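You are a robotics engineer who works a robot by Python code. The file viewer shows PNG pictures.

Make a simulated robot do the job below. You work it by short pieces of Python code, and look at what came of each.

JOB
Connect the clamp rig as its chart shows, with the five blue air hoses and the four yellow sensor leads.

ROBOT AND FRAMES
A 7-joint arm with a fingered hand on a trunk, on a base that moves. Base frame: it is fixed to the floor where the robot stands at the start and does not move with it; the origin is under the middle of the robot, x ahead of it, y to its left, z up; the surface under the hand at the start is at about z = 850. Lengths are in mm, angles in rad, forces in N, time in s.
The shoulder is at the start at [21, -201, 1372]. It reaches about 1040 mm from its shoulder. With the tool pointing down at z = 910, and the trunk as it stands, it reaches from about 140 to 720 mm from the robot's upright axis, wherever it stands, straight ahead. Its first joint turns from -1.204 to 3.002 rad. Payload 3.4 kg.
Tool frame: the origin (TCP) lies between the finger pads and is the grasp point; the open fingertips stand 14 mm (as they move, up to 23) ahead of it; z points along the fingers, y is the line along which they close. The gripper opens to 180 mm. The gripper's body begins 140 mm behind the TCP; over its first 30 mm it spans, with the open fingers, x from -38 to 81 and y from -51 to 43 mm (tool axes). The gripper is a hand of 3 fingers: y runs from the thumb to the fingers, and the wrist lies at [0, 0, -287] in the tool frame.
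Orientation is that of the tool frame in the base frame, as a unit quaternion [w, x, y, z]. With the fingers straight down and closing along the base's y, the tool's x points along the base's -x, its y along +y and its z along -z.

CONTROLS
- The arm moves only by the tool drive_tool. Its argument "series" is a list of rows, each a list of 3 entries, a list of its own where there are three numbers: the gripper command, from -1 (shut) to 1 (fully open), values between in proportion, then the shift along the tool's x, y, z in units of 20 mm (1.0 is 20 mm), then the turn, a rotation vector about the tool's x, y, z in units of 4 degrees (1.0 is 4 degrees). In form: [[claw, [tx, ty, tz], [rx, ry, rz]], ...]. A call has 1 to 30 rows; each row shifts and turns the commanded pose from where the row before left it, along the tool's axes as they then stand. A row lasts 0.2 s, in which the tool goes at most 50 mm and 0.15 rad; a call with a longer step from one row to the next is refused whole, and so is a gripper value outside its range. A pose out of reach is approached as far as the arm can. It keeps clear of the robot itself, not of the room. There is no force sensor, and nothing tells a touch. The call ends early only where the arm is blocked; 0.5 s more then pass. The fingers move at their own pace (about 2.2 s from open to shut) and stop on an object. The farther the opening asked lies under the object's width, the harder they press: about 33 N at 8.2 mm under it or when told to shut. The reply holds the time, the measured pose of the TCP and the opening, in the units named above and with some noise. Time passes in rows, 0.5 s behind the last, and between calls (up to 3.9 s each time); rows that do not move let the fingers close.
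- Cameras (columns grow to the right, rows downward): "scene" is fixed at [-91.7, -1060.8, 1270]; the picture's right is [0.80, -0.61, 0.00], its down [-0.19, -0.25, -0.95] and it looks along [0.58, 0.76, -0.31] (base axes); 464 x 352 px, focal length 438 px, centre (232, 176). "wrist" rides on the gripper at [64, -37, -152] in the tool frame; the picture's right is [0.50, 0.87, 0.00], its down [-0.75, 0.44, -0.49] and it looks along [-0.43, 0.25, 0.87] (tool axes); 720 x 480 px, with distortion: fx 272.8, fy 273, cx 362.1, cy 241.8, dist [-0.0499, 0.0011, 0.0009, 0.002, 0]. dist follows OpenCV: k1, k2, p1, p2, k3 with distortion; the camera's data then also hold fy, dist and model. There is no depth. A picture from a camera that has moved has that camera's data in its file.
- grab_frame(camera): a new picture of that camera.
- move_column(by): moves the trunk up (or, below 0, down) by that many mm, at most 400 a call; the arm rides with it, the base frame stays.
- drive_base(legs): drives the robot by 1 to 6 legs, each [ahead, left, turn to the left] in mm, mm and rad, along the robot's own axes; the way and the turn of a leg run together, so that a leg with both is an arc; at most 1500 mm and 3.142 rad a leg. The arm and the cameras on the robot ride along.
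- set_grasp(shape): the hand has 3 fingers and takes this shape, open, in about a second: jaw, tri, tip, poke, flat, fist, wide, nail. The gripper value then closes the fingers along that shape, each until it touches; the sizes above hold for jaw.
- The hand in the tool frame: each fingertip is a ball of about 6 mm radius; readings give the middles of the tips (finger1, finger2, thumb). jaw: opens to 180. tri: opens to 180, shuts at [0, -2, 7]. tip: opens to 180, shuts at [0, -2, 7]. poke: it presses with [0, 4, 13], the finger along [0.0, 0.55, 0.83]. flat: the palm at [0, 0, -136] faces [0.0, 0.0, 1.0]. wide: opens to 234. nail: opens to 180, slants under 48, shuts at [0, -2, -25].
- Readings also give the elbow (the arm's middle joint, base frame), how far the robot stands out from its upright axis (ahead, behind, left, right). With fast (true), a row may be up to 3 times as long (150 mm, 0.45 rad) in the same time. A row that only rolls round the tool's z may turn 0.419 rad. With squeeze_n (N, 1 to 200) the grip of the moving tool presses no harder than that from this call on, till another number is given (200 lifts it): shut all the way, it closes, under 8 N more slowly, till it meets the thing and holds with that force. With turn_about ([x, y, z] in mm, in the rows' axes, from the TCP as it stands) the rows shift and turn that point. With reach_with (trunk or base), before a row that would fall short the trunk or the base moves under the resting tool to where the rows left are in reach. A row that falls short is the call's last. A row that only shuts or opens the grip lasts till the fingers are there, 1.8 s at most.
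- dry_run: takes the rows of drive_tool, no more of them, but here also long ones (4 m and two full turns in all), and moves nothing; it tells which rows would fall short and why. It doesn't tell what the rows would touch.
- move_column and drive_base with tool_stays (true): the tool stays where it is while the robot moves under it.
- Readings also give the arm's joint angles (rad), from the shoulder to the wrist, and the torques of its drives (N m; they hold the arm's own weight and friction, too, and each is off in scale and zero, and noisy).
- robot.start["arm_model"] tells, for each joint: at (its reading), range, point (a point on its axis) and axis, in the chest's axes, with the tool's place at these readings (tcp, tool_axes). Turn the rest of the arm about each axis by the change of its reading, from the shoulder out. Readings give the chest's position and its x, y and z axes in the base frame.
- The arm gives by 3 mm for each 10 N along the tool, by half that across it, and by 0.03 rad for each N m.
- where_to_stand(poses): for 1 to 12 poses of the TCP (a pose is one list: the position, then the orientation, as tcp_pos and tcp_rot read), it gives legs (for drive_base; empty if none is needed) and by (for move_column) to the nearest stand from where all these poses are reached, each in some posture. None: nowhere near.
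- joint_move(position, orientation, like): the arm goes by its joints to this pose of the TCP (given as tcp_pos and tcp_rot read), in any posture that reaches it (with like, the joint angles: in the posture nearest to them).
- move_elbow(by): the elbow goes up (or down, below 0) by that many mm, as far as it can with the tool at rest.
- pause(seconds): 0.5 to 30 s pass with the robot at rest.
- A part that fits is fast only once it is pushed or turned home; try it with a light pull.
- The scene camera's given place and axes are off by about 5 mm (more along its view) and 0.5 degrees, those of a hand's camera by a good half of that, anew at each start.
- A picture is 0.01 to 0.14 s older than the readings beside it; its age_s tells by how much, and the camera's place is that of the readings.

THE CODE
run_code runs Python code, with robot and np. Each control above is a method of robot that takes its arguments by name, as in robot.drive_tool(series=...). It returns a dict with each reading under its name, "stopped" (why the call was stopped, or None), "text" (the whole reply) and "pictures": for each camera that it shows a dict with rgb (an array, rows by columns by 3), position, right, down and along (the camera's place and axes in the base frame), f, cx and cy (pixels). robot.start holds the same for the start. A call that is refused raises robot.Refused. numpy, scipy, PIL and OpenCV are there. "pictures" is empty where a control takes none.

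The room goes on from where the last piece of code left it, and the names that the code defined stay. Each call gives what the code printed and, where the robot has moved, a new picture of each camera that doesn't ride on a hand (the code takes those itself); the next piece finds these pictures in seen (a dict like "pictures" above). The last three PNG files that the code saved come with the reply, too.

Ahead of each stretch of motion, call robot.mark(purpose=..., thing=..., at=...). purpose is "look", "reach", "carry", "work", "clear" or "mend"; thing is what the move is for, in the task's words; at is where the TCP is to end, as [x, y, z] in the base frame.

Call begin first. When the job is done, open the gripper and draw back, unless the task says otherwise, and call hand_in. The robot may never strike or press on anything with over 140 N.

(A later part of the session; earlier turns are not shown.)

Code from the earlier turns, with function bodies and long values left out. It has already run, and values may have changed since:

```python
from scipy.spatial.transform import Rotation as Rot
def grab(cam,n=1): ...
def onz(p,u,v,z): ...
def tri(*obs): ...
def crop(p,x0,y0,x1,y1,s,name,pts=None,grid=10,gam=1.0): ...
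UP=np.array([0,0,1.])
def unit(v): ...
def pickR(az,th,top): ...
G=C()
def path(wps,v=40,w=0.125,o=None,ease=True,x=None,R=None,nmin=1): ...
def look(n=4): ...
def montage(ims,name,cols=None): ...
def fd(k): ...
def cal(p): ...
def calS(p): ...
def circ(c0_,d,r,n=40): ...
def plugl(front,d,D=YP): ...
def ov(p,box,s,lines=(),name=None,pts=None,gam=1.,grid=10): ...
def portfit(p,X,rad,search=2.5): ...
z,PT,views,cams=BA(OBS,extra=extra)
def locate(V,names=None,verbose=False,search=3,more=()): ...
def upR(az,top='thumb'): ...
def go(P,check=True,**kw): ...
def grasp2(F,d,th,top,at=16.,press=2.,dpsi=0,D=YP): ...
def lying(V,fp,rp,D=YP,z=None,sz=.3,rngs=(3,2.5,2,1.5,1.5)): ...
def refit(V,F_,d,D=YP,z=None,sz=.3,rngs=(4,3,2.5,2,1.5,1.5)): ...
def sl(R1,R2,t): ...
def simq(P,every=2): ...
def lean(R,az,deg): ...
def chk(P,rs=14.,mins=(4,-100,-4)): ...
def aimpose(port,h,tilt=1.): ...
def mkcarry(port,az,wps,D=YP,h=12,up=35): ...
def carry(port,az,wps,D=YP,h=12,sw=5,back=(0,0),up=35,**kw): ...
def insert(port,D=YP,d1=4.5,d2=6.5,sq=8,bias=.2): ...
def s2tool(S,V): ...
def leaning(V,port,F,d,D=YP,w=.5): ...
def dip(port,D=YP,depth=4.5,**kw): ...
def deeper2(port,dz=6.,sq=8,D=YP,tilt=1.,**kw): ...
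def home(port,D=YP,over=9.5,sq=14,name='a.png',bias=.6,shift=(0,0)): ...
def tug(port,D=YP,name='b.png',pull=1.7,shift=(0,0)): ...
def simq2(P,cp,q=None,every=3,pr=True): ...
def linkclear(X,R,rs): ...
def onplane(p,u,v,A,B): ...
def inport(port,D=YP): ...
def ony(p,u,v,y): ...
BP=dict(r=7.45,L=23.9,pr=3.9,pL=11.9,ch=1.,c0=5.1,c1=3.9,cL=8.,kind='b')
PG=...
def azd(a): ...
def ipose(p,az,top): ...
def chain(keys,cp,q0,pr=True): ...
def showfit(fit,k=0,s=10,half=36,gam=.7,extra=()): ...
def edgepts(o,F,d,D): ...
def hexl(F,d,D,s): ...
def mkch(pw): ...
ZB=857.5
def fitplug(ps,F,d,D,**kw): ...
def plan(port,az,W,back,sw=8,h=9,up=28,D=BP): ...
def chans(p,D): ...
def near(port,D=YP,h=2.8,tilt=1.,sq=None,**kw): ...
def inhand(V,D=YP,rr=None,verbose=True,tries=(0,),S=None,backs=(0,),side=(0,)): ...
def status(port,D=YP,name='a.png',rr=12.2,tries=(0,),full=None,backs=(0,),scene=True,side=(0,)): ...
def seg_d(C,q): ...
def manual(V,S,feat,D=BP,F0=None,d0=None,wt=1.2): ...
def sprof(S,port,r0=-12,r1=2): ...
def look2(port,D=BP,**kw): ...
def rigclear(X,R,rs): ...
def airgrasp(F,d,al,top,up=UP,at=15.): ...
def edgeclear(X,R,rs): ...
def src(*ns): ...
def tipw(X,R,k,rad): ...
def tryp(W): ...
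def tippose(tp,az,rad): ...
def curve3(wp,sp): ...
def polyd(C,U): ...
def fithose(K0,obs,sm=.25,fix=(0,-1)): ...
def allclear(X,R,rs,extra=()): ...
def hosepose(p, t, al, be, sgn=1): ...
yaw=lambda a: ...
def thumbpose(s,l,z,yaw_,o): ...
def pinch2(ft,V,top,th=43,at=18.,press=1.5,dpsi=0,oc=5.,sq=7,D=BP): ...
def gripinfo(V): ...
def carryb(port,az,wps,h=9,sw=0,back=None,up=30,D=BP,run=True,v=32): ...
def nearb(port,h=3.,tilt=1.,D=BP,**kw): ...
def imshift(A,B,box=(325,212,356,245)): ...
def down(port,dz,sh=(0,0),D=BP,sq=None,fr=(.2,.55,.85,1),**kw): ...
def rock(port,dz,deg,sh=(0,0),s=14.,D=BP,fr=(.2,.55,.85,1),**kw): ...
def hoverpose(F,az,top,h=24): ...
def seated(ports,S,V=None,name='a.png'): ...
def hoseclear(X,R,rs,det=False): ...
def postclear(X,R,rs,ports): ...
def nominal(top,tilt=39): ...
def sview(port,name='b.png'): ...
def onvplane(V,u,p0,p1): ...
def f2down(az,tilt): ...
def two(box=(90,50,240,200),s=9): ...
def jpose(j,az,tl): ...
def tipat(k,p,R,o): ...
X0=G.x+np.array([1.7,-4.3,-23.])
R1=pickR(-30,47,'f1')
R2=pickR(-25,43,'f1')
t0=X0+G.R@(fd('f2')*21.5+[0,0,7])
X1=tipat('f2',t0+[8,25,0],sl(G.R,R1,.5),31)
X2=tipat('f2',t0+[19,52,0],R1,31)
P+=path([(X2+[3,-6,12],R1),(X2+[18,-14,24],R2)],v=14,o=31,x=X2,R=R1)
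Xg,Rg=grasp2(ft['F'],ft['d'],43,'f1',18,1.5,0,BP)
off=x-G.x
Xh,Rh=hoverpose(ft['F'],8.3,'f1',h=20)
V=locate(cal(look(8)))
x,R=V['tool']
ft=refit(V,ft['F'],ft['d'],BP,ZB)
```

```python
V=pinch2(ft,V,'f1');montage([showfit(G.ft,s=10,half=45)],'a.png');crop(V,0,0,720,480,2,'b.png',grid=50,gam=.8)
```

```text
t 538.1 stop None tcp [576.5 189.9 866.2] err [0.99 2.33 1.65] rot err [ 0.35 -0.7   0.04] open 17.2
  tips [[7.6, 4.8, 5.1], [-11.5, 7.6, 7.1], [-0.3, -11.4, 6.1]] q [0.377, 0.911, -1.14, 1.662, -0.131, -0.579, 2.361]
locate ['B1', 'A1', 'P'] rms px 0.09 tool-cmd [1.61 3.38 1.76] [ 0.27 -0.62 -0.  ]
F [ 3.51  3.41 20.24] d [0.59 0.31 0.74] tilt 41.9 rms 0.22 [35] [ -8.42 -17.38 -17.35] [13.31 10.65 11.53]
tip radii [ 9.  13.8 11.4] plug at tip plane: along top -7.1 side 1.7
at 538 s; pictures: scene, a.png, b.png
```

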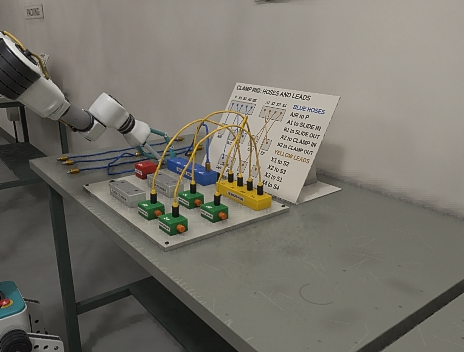

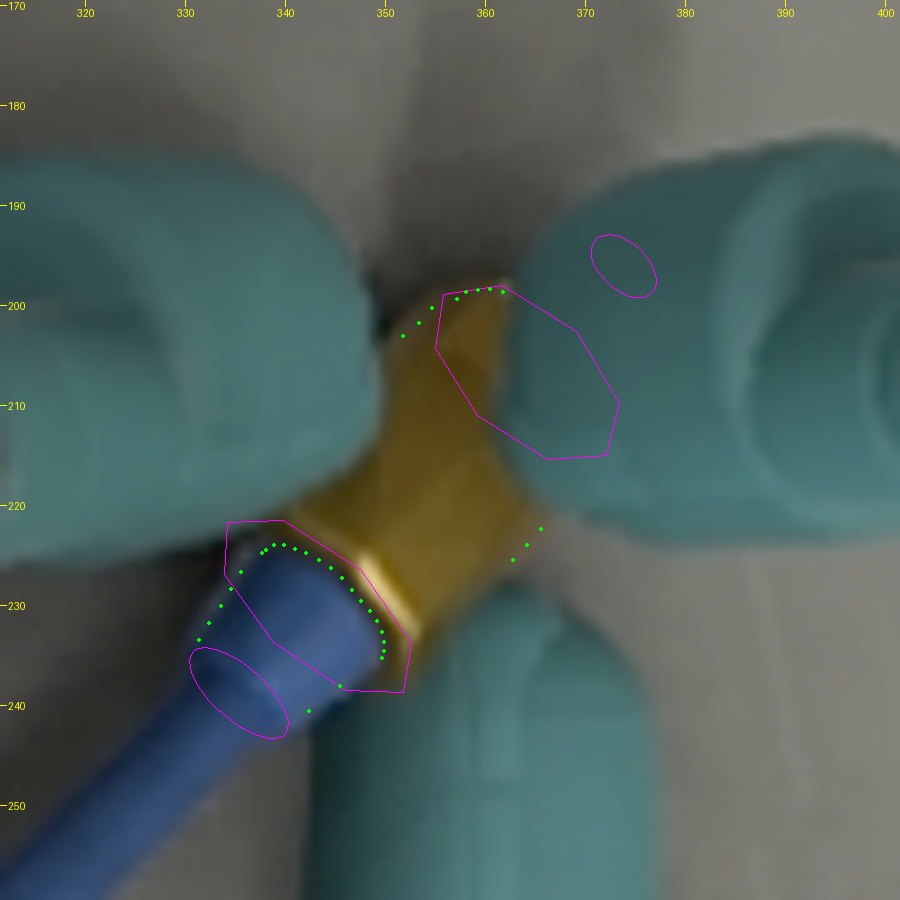

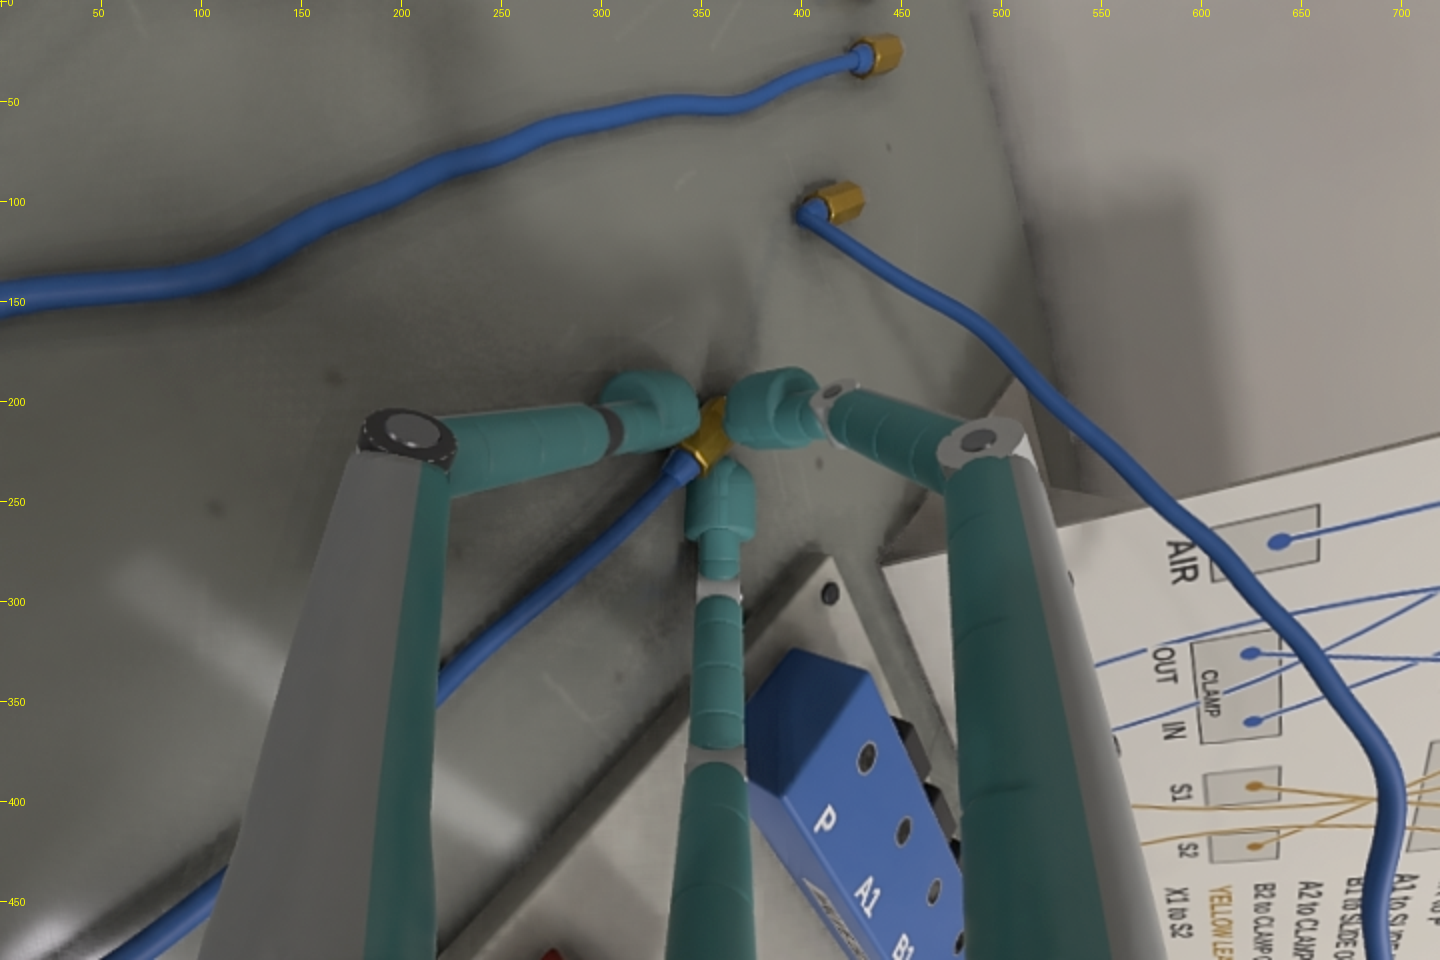

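```python
def hr(phi,tau,az=188,top=None):return lean(upR(phi,top or G.top),az,tau)
print(np.degrees(Rot.from_matrix(hr(8.6,47,188.6)@G.R.T).magnitude()))
X0=G.x.copy()
P=[(X0+UP*h+[-.2*h,0,0],G.R,G.o) for h in(4,11,22)]
W=[(np.array([540,212,960.]),hr(10,42)),(np.array([485,270,1050.]),hr(35,28,195)),(np.array([455,295,1080.]),hr(90,22,205)),(np.array([465,270,1080.]),hr(140,25,200)),(np.array([485,205,1065.]),hr(165,32,188))]
P+=path(W,v=32,w=.135,o=G.o,x=P[-1][0]);print(len(P));chk(P);simq(P,4)
```

```text
0.04072884036870907
28
rows 28 min clearance chart/rig/table [95.28 29.31  1.75] [0 0 0]
every row is in reach
0 [ 0.38  0.92 -1.14  1.67 -0.1  -0.57  2.34] 0.0 0.0 [  89.  -30. 1202.] [ 367.  156. 1064.]
4 [ 0.44  1.02 -1.15  1.91  0.07 -0.76  2.24] 0.0 0.0 [  90.  -54. 1235.] [ 356.  171. 1135.]
8 [ 0.73  1.09 -1.22  2.3   0.56 -1.19  1.81] 0.0 0.0 [ 128.  -68. 1289.] [ 349.  224. 1280.]
12 [ 0.9   1.09 -1.27  2.38  0.79 -1.3   1.33] 0.0 0.0 [ 151.  -66. 1314.] [ 349.  242. 1327.]
16 [ 1.02  1.08 -1.32  2.39  0.93 -1.34  0.81] 0.0 0.0 [ 166.  -64. 1331.] [ 357.  249. 1346.]
20 [ 1.07  1.1  -1.4   2.4   0.88 -1.3   0.31] 0.0 0.0 [ 162.  -70. 1342.] [ 352.  245. 1343.]
24 [ 1.09  1.17 -1.47  2.4   0.78 -1.23 -0.2 ] 0.0 0.0 [ 143.  -83. 1355.] [ 344.  223. 1334.]
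27 [ 1.05  1.27 -1.54  2.36  0.61 -1.09 -0.51] 0.0 0.0 [ 108.  -99. 1364.] [ 334.  184. 1309.]
at 538 s; pictures: scene
```

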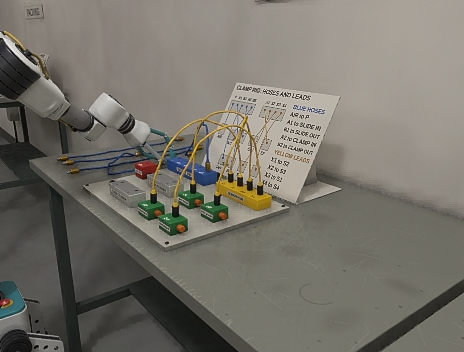

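```python
robot.mark(purpose='carry',thing='first blue air hose to A2',at=(PT['A2']+UP*45).tolist());go(P)
V,S=two((60,10,240,190),7)
```

```text
t 544.3 stop None tcp [ 482.5  206.2 1066. ] err [-2.5  1.2  1. ] rot err [-0.06 -0.42 -0.19] open 16.5
  tips [[7.9, 5.0, 5.2], [-12.0, 7.0, 7.4], [-0.4, -13.2, 6.8]] q [1.105, 1.262, -1.604, 2.375, 0.572, -1.108, -0.469]
at 544 s; pictures: scene, a.png, b.png
```

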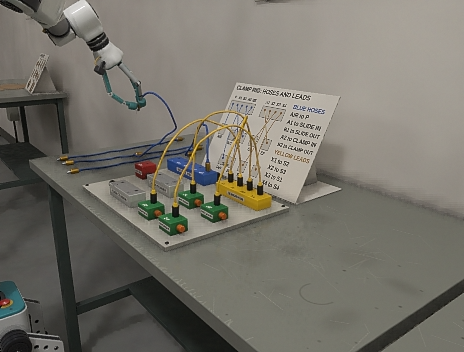

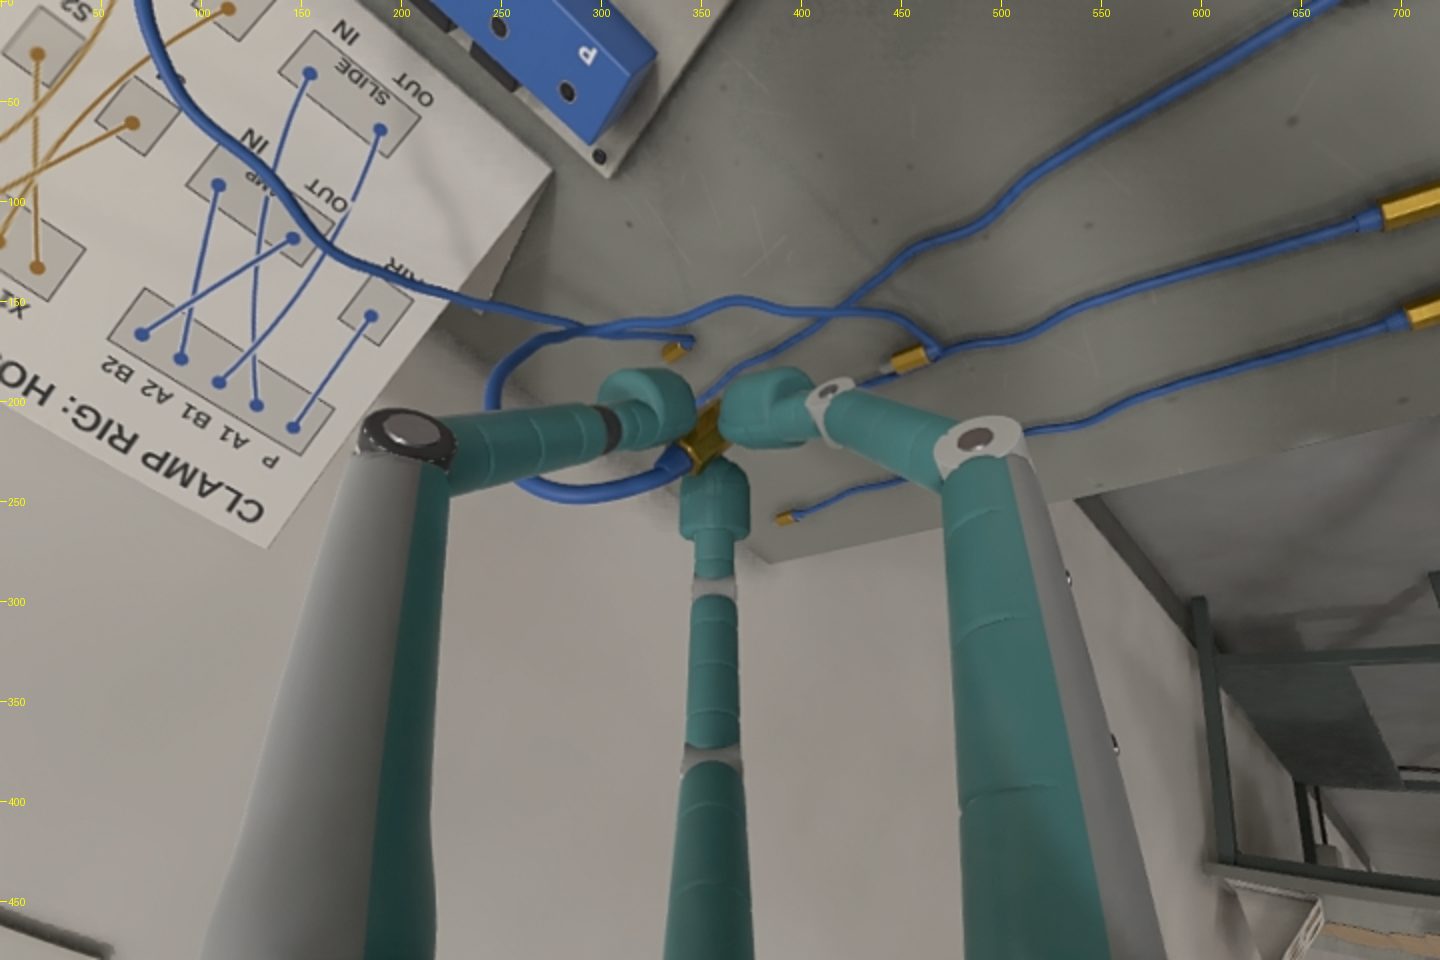

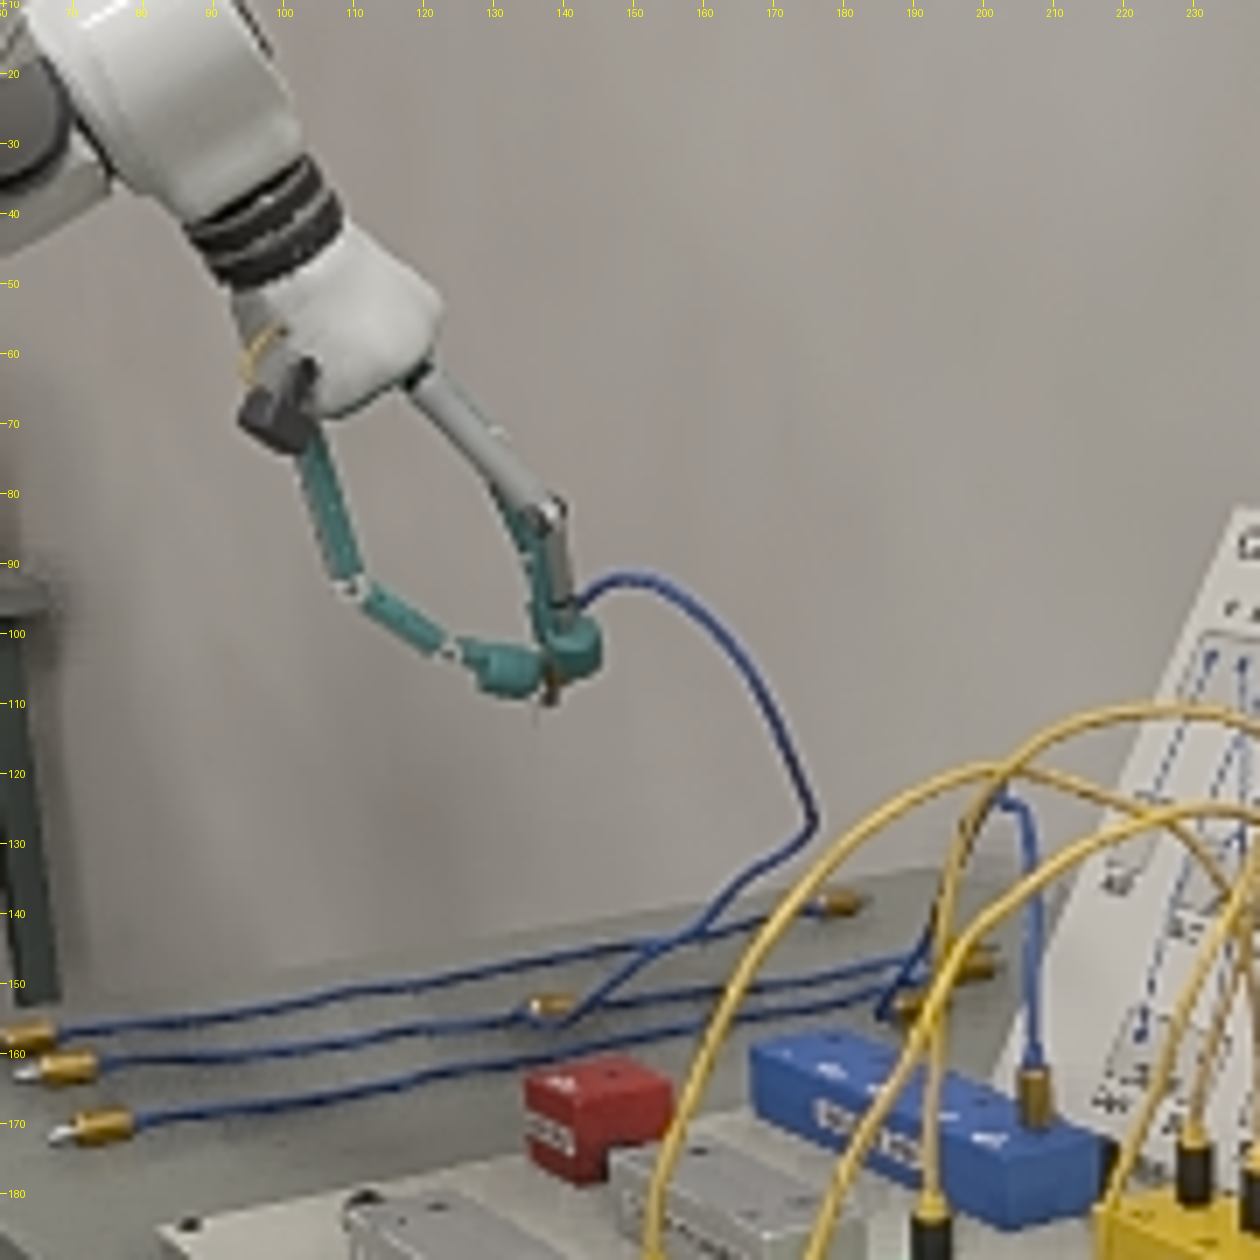

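```python
f=inhand(V,BP,tries=(0,-6,6),side=(0,-6,6));G.F,G.d=f['F'],f['d'];gripinfo(V)
carryb('A2',168,[((470,100,1050),.3),((492,0,1005),.7)],h=11,up=28,v=30)
```

```text
F [ 5.32  3.11 19.68] d [0.68 0.38 0.63] tilt 51.2 rms 0.3 [31] [ -6.59 -18.02 -18.15] [13.28 11.89 11.63]
tip radii [ 9.3 13.9 13.2] plug at tip plane: along top -9.6 side 0.3
rows 12 min clearance chart/rig/table [104.66  14.69  61.19] [11 11 11]
every row is in reach
t 547.9 stop None tcp [547.  -29.4 940.1] err [-0.44 -0.37  2.87] rot err [ 0.39 -0.7   0.12] open 15.7
  tips [[5.7, 3.1, 4.1], [-8.7, 8.4, 6.8], [0.4, -13.3, 5.7]] q [0.824, 1.325, -1.721, 1.689, -0.408, -0.559, 0.035]
locate ['CO', 'A1'] rms px 0.05 tool-cmd [-1.26  0.36  3.11] [ 0.32 -0.75  0.04]
F [ 3.53 -0.25 22.09] d [0.57 0.11 0.82] tilt 35.2 rms 0.3 [43, 27] [-13.12 -18.49 -16.57] [12.94 10.78 13.2 ]
pin-port [ 5.69 -5.05 16.05] (wrist only [ 5.12 -4.22 15.94] ) dir [ 0.27 -0.23 -0.94]
tip radii [ 6.5 12.1 13.3] plug at tip plane: along top -7.1 side 1.5
at 548 s; pictures: scene, a.png, b.png
```

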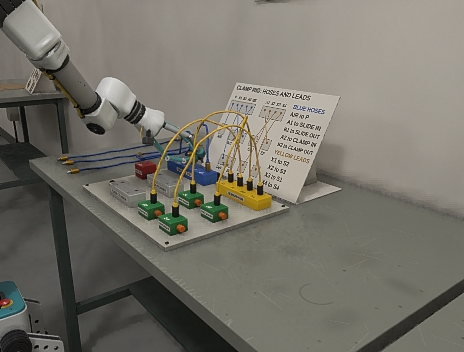

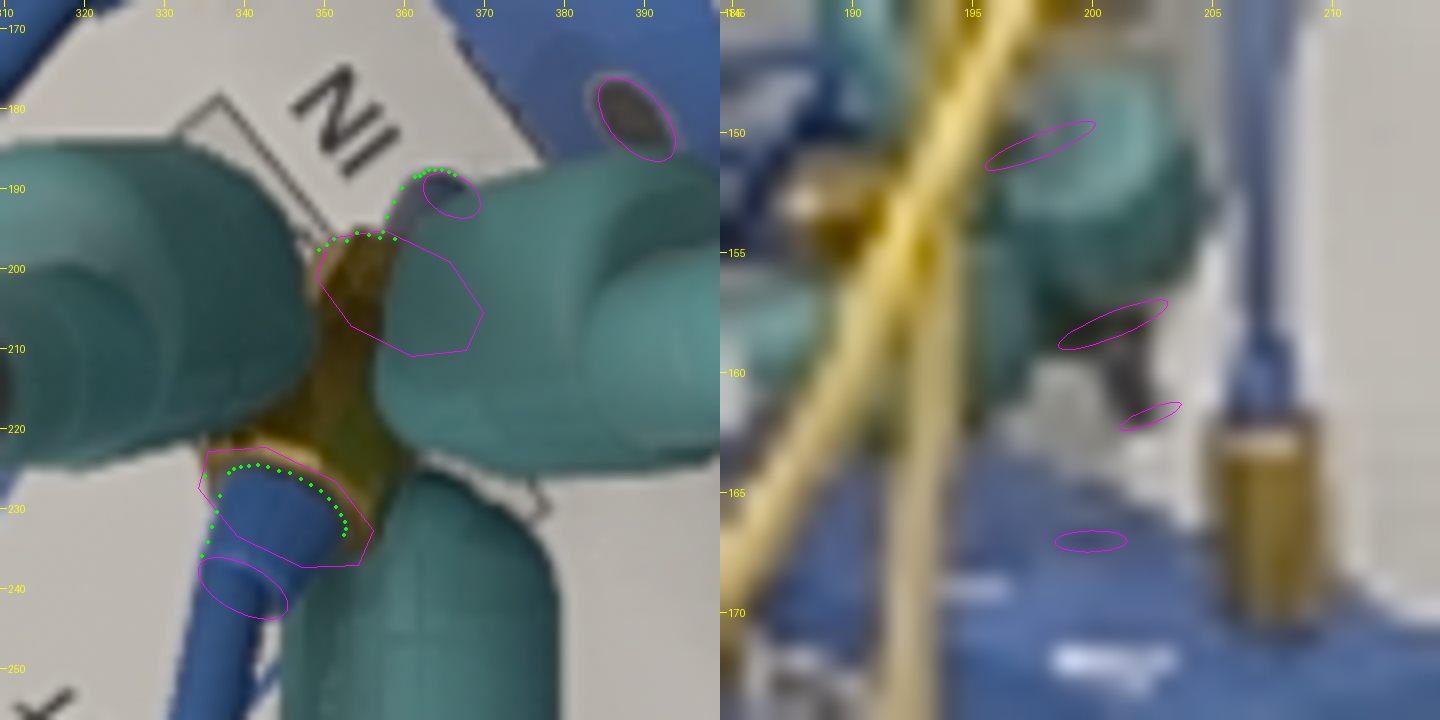

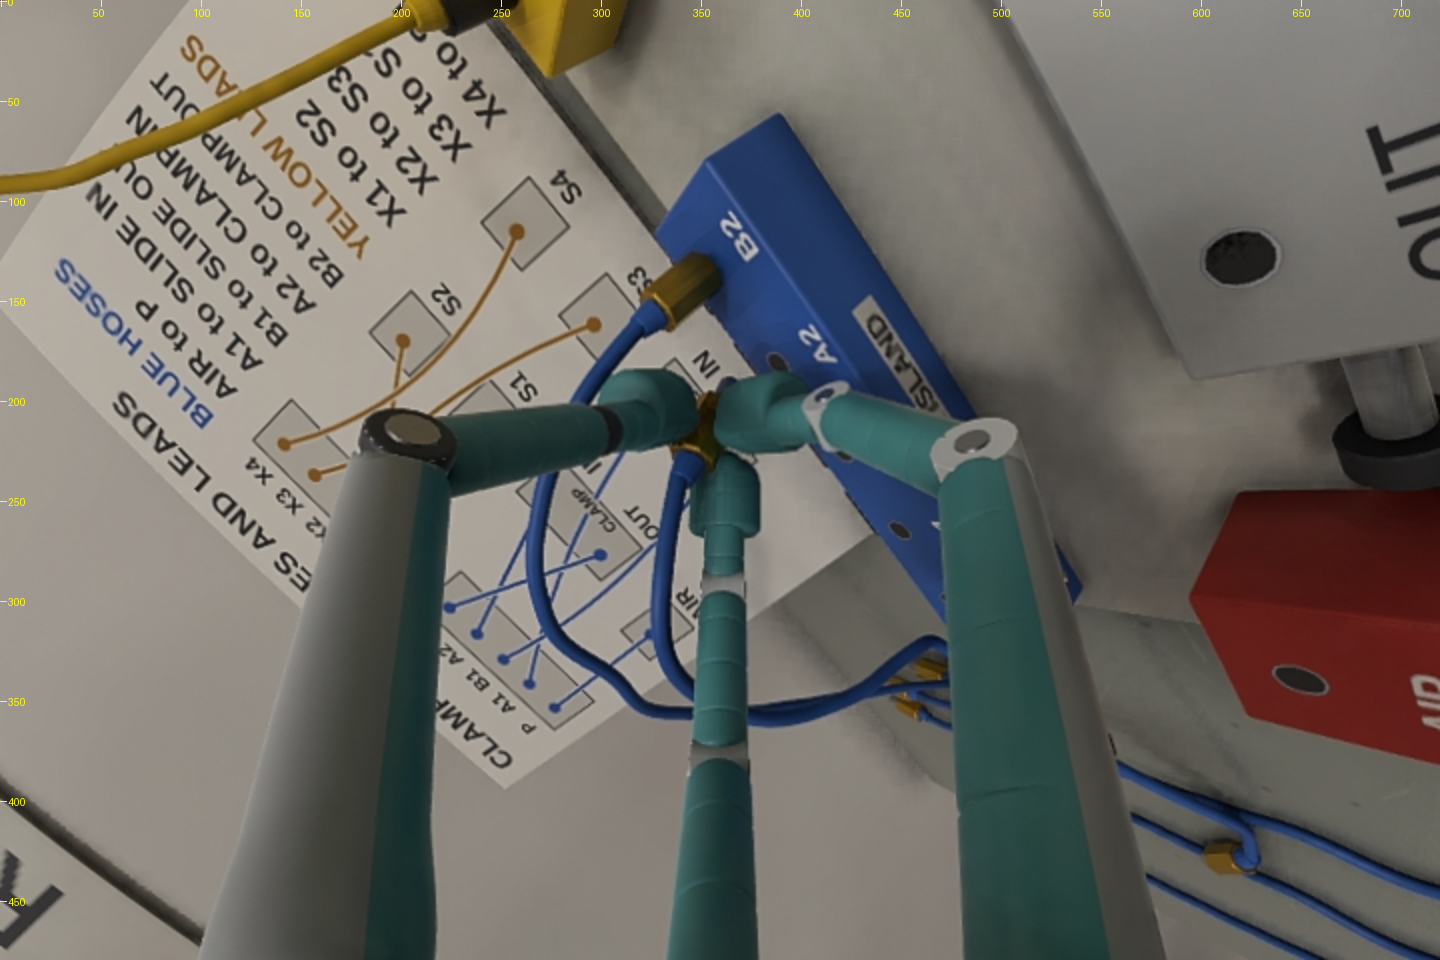

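```python
X,R=aimpose('A2',5,.85);print(rigclear(X,R,13.),postclear(X,R,13.,['B2']),hoseclear(X,R,13.)['h2'],np.degrees(np.arccos(-R[2,2])))
nearb('A2',h=5,tilt=.85,side=(0,-6,6));sview('A2')
```

```text
[ 45.1  13.9 125.3  47.9  78.4] [13] [40, 41, 8, 104, 150] 37.029651680056816
t 549.0 stop None tcp [548.2 -29.4 931.5] err [-0.37  0.31  1.02] rot err [ 0.36 -0.72 -0.13] open 14.9
  tips [[6.7, 2.8, 5.4], [-8.7, 8.4, 6.8], [0.4, -13.3, 5.7]] q [1.107, 1.335, -1.897, 1.724, 0.339, -0.398, -0.49]
locate ['CO', 'A2', 'A1', 'AIR'] rms px 3.07 tool-cmd [-0.35  1.78  2.25] [ 0.06 -1.13 -0.24]
F [ 3.27 -1.28 21.31] d [0.53 0.08 0.85] tilt 32.3 rms 0.31 [35, 31] [-11.32 -17.82 -15.66] [12.39 11.39 12.29]
pin-port [1.67 0.13 5.21] (wrist only [1.7  0.17 4.85] ) dir [ 0.1  -0.06 -0.99]
tip radii [ 7.3 12.1 13.3] plug at tip plane: along top -6.2 side 0.6
at 549 s; pictures: scene, a.png, b.png
```

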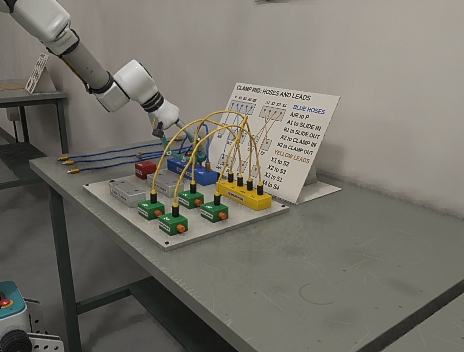

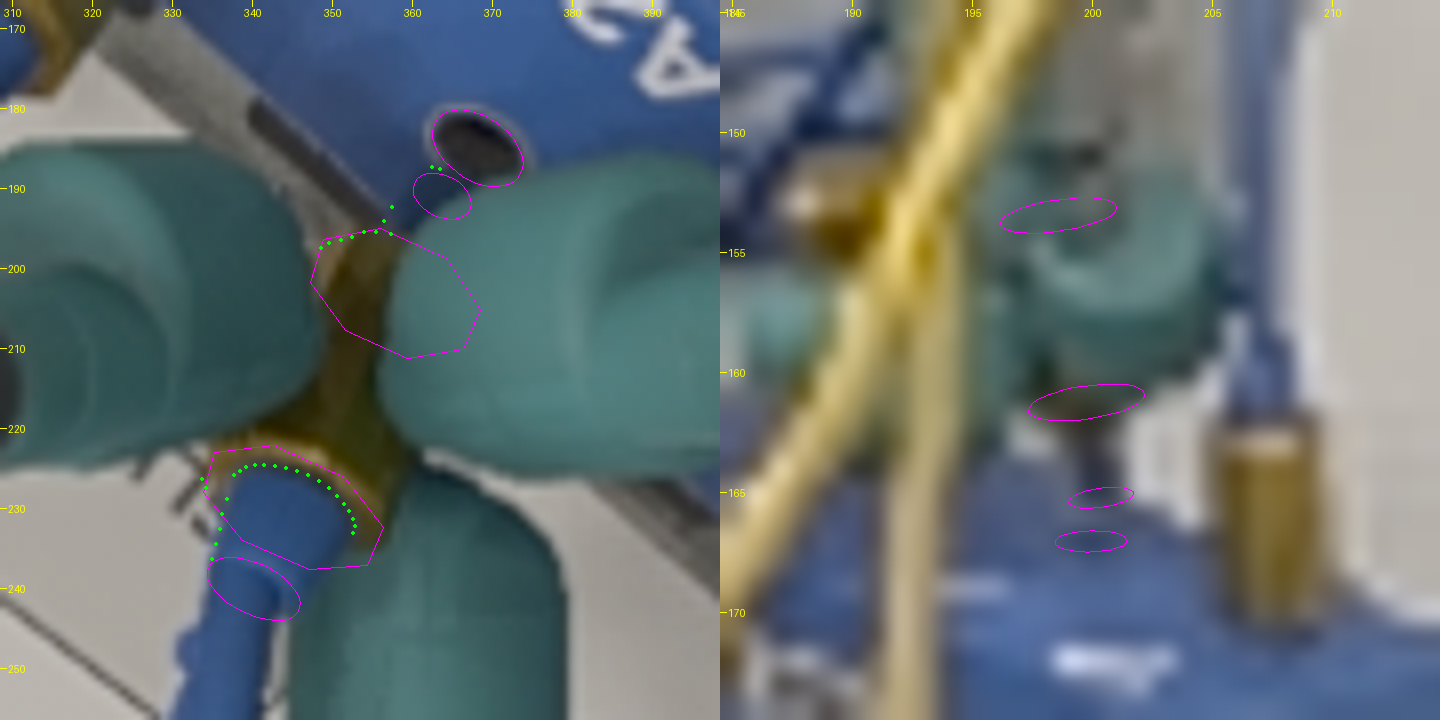

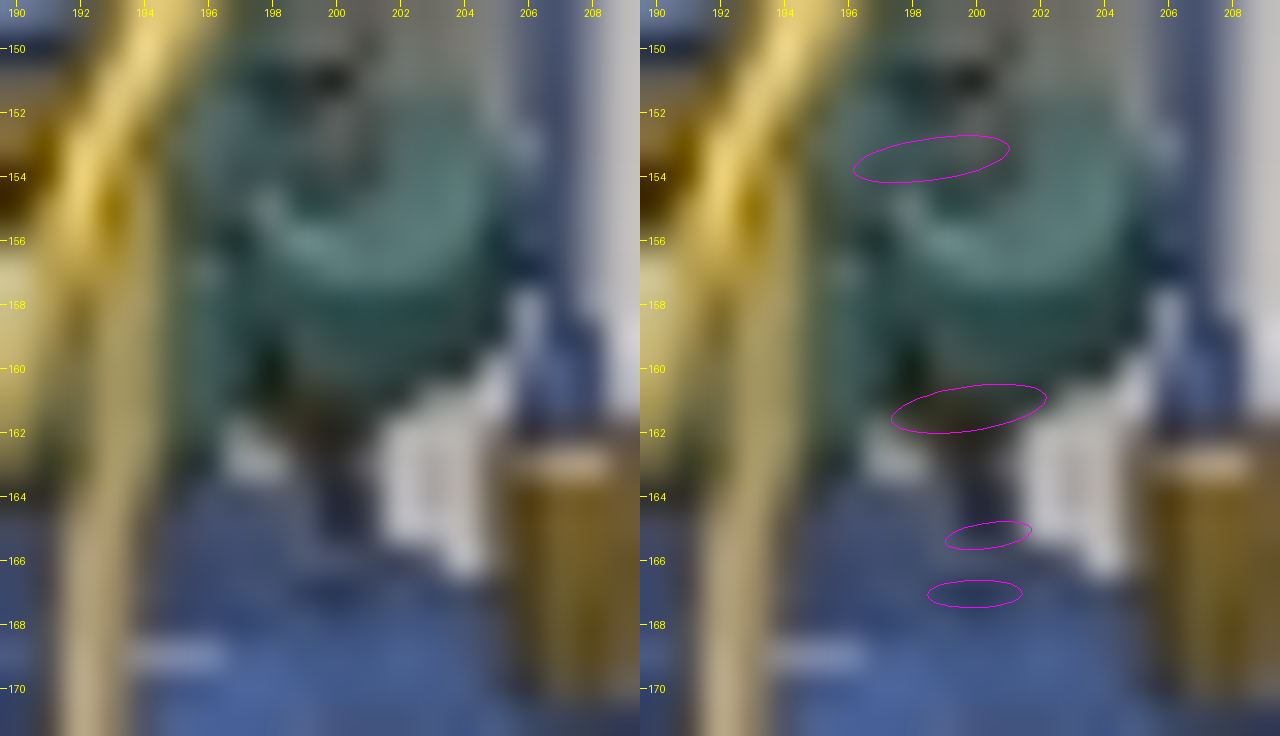

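```python
V=locate(cal(look(8)),names=['CO','A2','A1','B1','P'],verbose=True)
r=portfit(V,PT['AIR'],4.3,search=6);print(r,PT['AIR']);montage([ov(V,(r[0][0]-40,r[0][1]-40,r[0][0]+40,r[0][1]+40),8,[circ(r[4],UP,4.3),circ(PT['AIR'],UP,4.3)],gam=.7)],'c.png')
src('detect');print(PT.keys())
```

```text
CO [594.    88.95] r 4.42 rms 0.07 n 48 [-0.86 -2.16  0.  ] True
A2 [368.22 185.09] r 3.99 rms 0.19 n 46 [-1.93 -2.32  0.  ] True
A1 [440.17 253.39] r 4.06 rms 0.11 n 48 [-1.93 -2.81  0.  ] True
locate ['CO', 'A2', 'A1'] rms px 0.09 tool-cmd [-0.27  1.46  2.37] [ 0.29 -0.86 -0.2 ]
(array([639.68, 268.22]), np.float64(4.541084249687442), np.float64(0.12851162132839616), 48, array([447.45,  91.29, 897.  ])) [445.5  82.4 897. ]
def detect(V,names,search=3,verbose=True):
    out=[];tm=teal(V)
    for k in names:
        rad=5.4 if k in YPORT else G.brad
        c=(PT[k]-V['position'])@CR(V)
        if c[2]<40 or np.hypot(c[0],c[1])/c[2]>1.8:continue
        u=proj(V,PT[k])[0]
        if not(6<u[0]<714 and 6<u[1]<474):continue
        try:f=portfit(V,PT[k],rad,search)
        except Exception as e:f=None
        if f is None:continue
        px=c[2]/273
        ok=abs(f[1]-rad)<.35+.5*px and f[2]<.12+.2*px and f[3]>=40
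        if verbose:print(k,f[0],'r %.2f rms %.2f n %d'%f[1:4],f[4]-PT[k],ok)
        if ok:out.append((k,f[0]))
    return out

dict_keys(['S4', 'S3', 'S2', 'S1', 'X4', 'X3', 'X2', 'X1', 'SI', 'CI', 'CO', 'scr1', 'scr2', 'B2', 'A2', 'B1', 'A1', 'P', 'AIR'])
at 549 s; pictures: c.png
```

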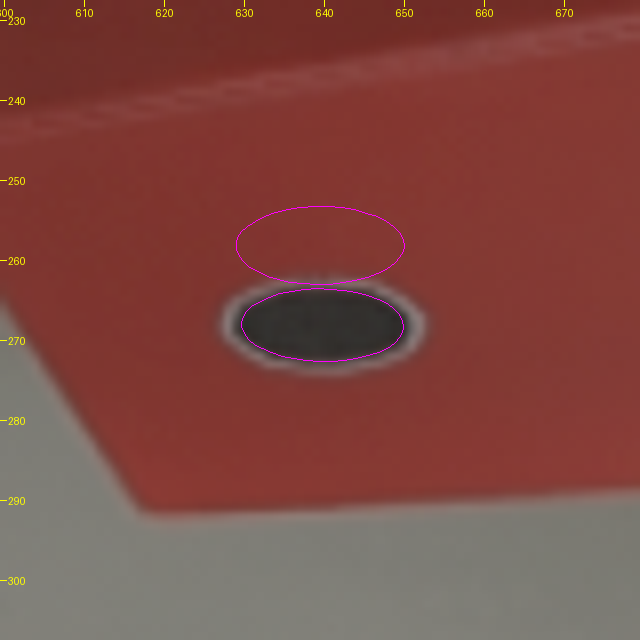

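```python
AIROBS=[(V,*r[0])]
S=calS(grab('scene',64));g=S['rgb'][160:166,143:152,0].astype(float);print(g.round())
w=np.clip(np.median(g[1:5])-g,0,None)*(g<np.median(g[1:5])-12);w[0]=0;yy,xx=np.mgrid[160:166,143:152];us=((w*xx).sum()/w.sum(),(w*yy).sum()/w.sum());print(us)
X,e=tri((V,*r[0]),(S,*us));print(X,e);PG['AIR']=X;del PT['AIR']
V,ft,pin=status('A2',BP,side=(0,-6,6));print(V['tool'][0]-G.x)
```

```text
[[ 34.  57.  81. 107. 107. 103.  98. 104.  94.]
 [ 94. 104. 102.  99.  93.  97. 105. 107. 103.]
 [ 99. 100. 100. 100. 102. 106. 105. 104. 107.]
 [109. 108. 104.  96.  84.  99. 107. 111. 118.]
 [109. 111. 108. 106. 107. 108. 111. 119. 124.]
 [110. 112. 113. 113. 111. 107. 106. 107.  97.]]
(np.float64(147.0), np.float64(163.0))
[446.33  84.55 901.7 ] [0.26 0.26]
locate ['CO', 'A2', 'A1'] rms px 0.09 tool-cmd [-0.27  1.46  2.37] [ 0.29 -0.86 -0.2 ]
F [ 3.33 -1.39 21.15] d [0.53 0.07 0.85] tilt 32.2 rms 0.3 [36, 31] [-11.23 -17.75 -15.51] [12.28 11.46 12.18]
pin-port [ 1.51 -0.23  5.38] (wrist only [ 1.81 -0.14  4.94] ) dir [ 0.1  -0.06 -0.99]
[-0.27  1.46  2.37]
at 549 s; pictures: a.png
```

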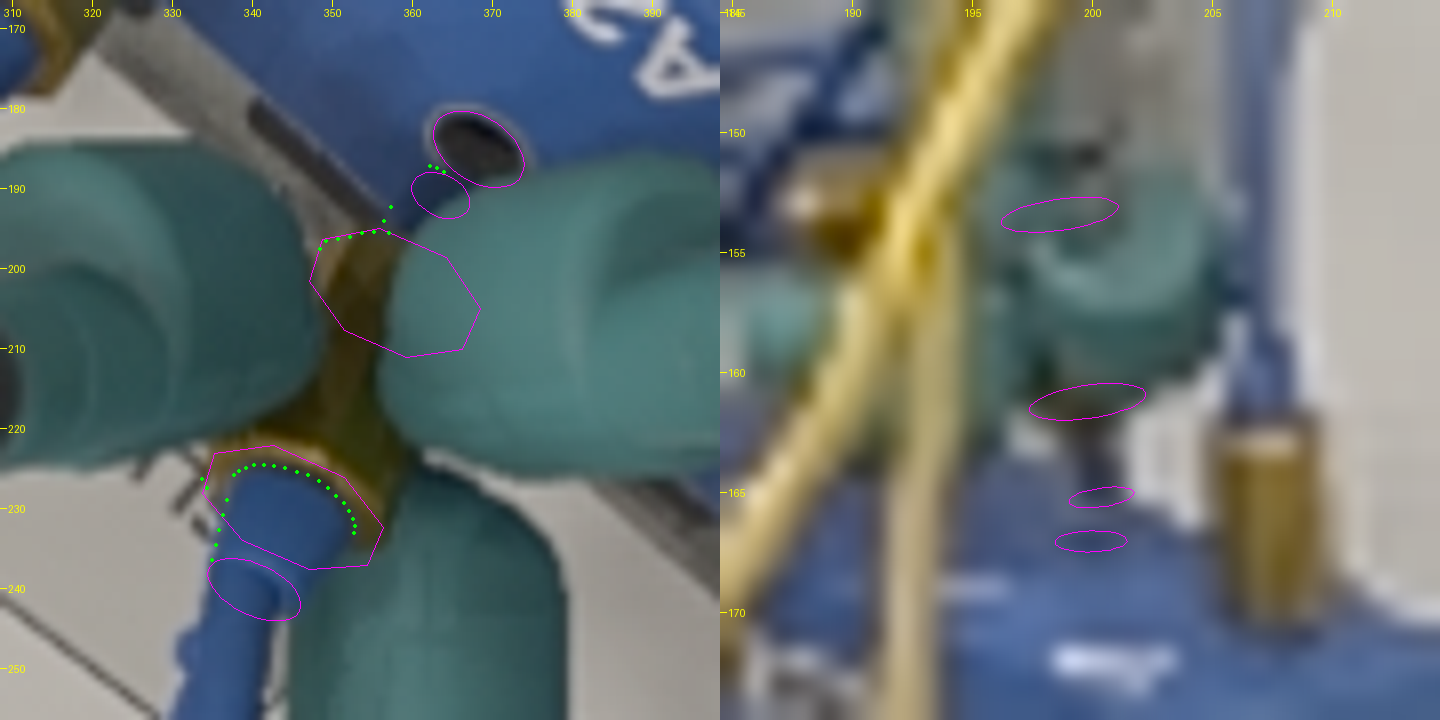

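```python
nearb('A2',h=2.3,tilt=.8);sview('A2');print(G.V['tool'][0]-G.x)
```

```text
t 550.1 stop None tcp [549.5 -30.4 928.1] err [-0.09  0.6  -0.28] rot err [ 0.25 -0.69 -0.19] open 14.9
  tips [[6.7, 2.8, 5.4], [-8.7, 8.4, 6.8], [0.4, -13.3, 5.7]] q [1.25, 1.314, -2.0, 1.719, 0.677, -0.407, -0.742]
locate ['CO', 'A1'] rms px 0.01 tool-cmd [-0.55  1.39  1.33] [ 0.39 -0.66 -0.19]
F [ 3.71 -1.42 23.42] d [0.59 0.05 0.8 ] tilt 36.6 rms 0.25 [46, 38] [-12.49 -20.25 -16.77] [13.98 10.81 13.6 ]
pin-port [-0.34 -0.53 -0.85] (wrist only [-1.17 -0.87  0.05] ) dir [-0.06 -0.05 -1.  ]
tip radii [ 7.3 12.1 13.3] plug at tip plane: along top -8.5 side 2.1
[-0.55  1.39  1.33]
at 550 s; pictures: scene, a.png, b.png
```

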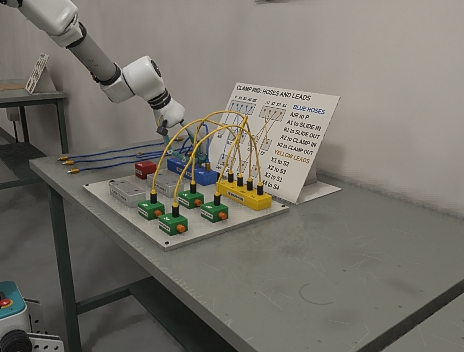

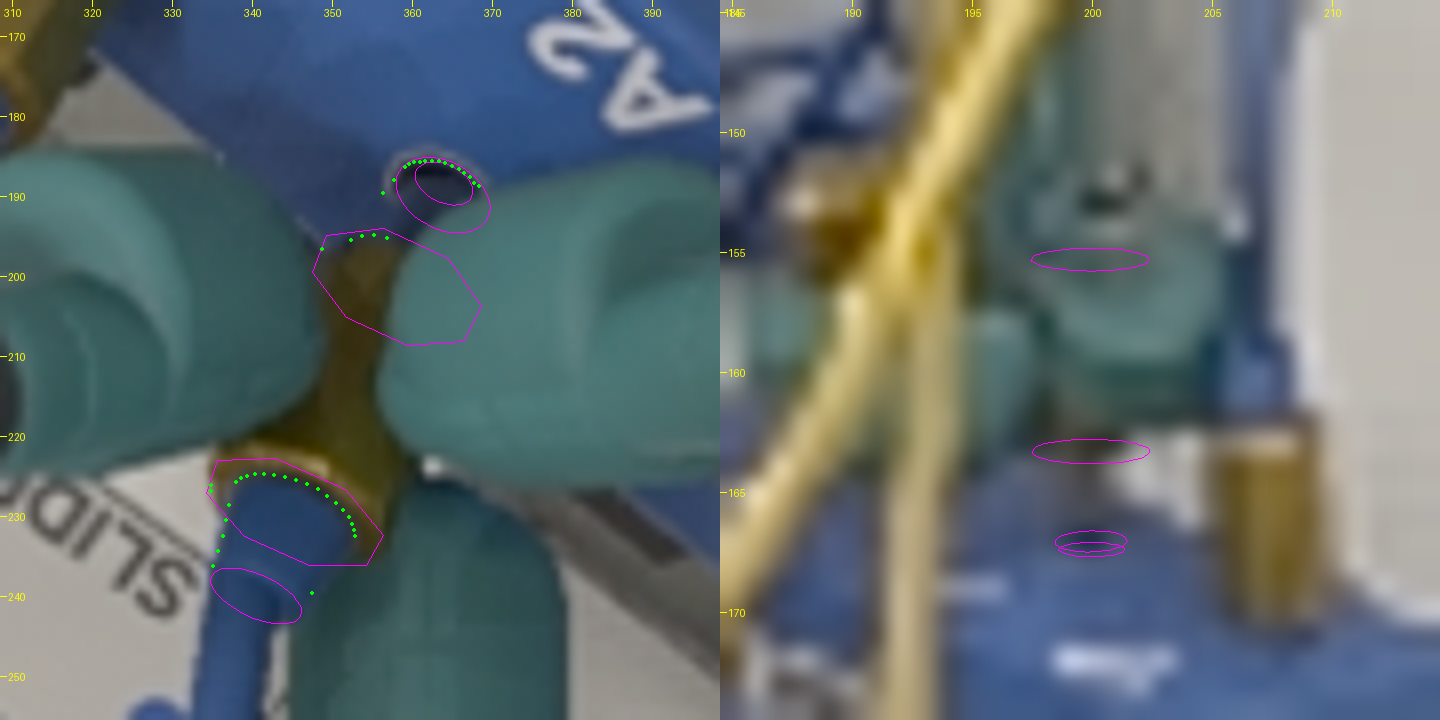

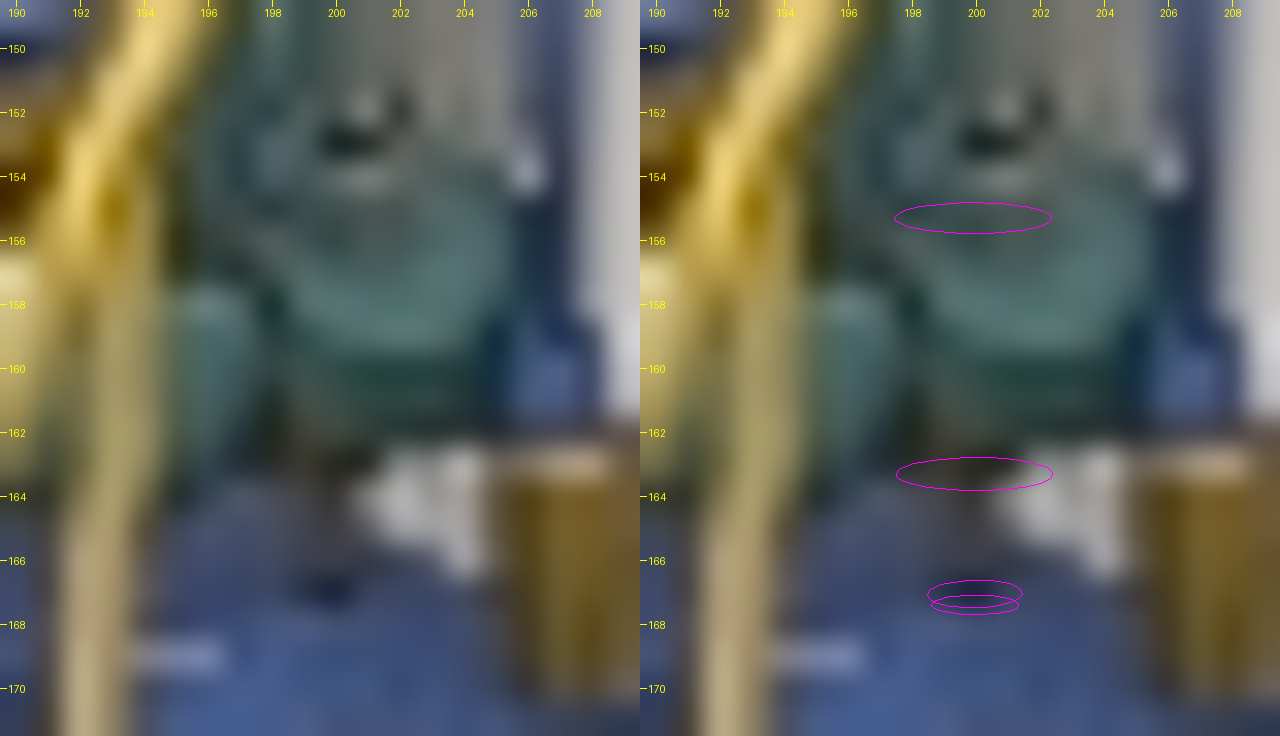

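```python
def keep(F,d,port):
    G.F,G.d=np.array(F,float),unit(d);G.ft=dict(G.ft,F=G.F,d=G.d);x,R=G.V['tool'];G.pin=x+R@(G.F+G.d*BP['pL']);print('pin-port',G.pin-PT[port],R@G.d)
keep([3.33,-1.39,21.15],[.53,.07,.845],'A2');x,R=G.V['tool']
montage([ov(G.V,(335,172,385,222),14,plugl(x+R@G.F,R@G.d,BP)+[circ(PT['A2'],UP,4.3)],gam=.5)],'a.png')
```

```text
pin-port [-0.41 -0.05  1.22] [ 0.02 -0.02 -1.  ]
at 550 s; pictures: a.png
```

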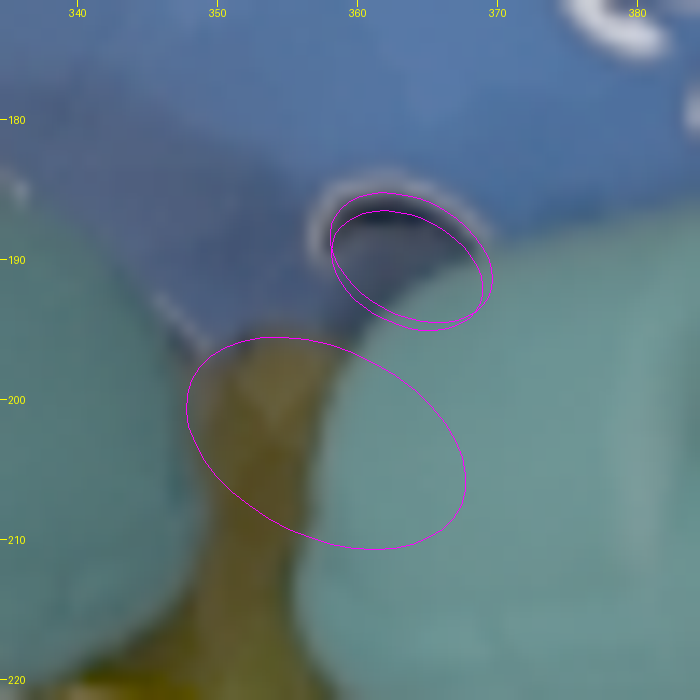

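```python
F0,d0=G.F.copy(),G.d.copy()
down('A2',5.5,sh=(.4,0),scene=False);sview('A2','c.png');keep(F0,d0,'A2')
```

```text
t 551.1 stop None tcp [550.5 -30.8 925.3] err [0.51 0.2  2.42] rot err [ 0.26 -0.83 -0.18] open 15.3
  tips [[4.8, 3.2, 4.6], [-8.7, 8.4, 6.8], [0.4, -13.3, 5.7]] q [1.239, 1.306, -1.995, 1.707, 0.667, -0.4, -0.731]
locate ['CO', 'B1', 'A1'] rms px 0.04 tool-cmd [0.04 1.69 3.35] [ 0.3  -0.77 -0.16]
F [ 2.62 -1.69 21.75] d [0.55 0.05 0.84] tilt 33.3 rms 0.22 [43] [-12.91 -18.2  -15.19] [12.5  11.06 12.91]
pin-port [ 1.44 -0.22 -2.32] (wrist only [ 1.44 -0.22 -2.32] ) dir [ 0.   -0.04 -1.  ]
tip radii [ 5.8 12.1 13.3] plug at tip plane: along top -7.4 side 1.3
deflection change [0.6 0.3 2. ] plug shift px [-0.5  1. ]
pin-port [ 0.65  0.2  -2.23] [ 0.02 -0.02 -1.  ]
at 551 s; pictures: scene, a.png, b.png, c.png
```

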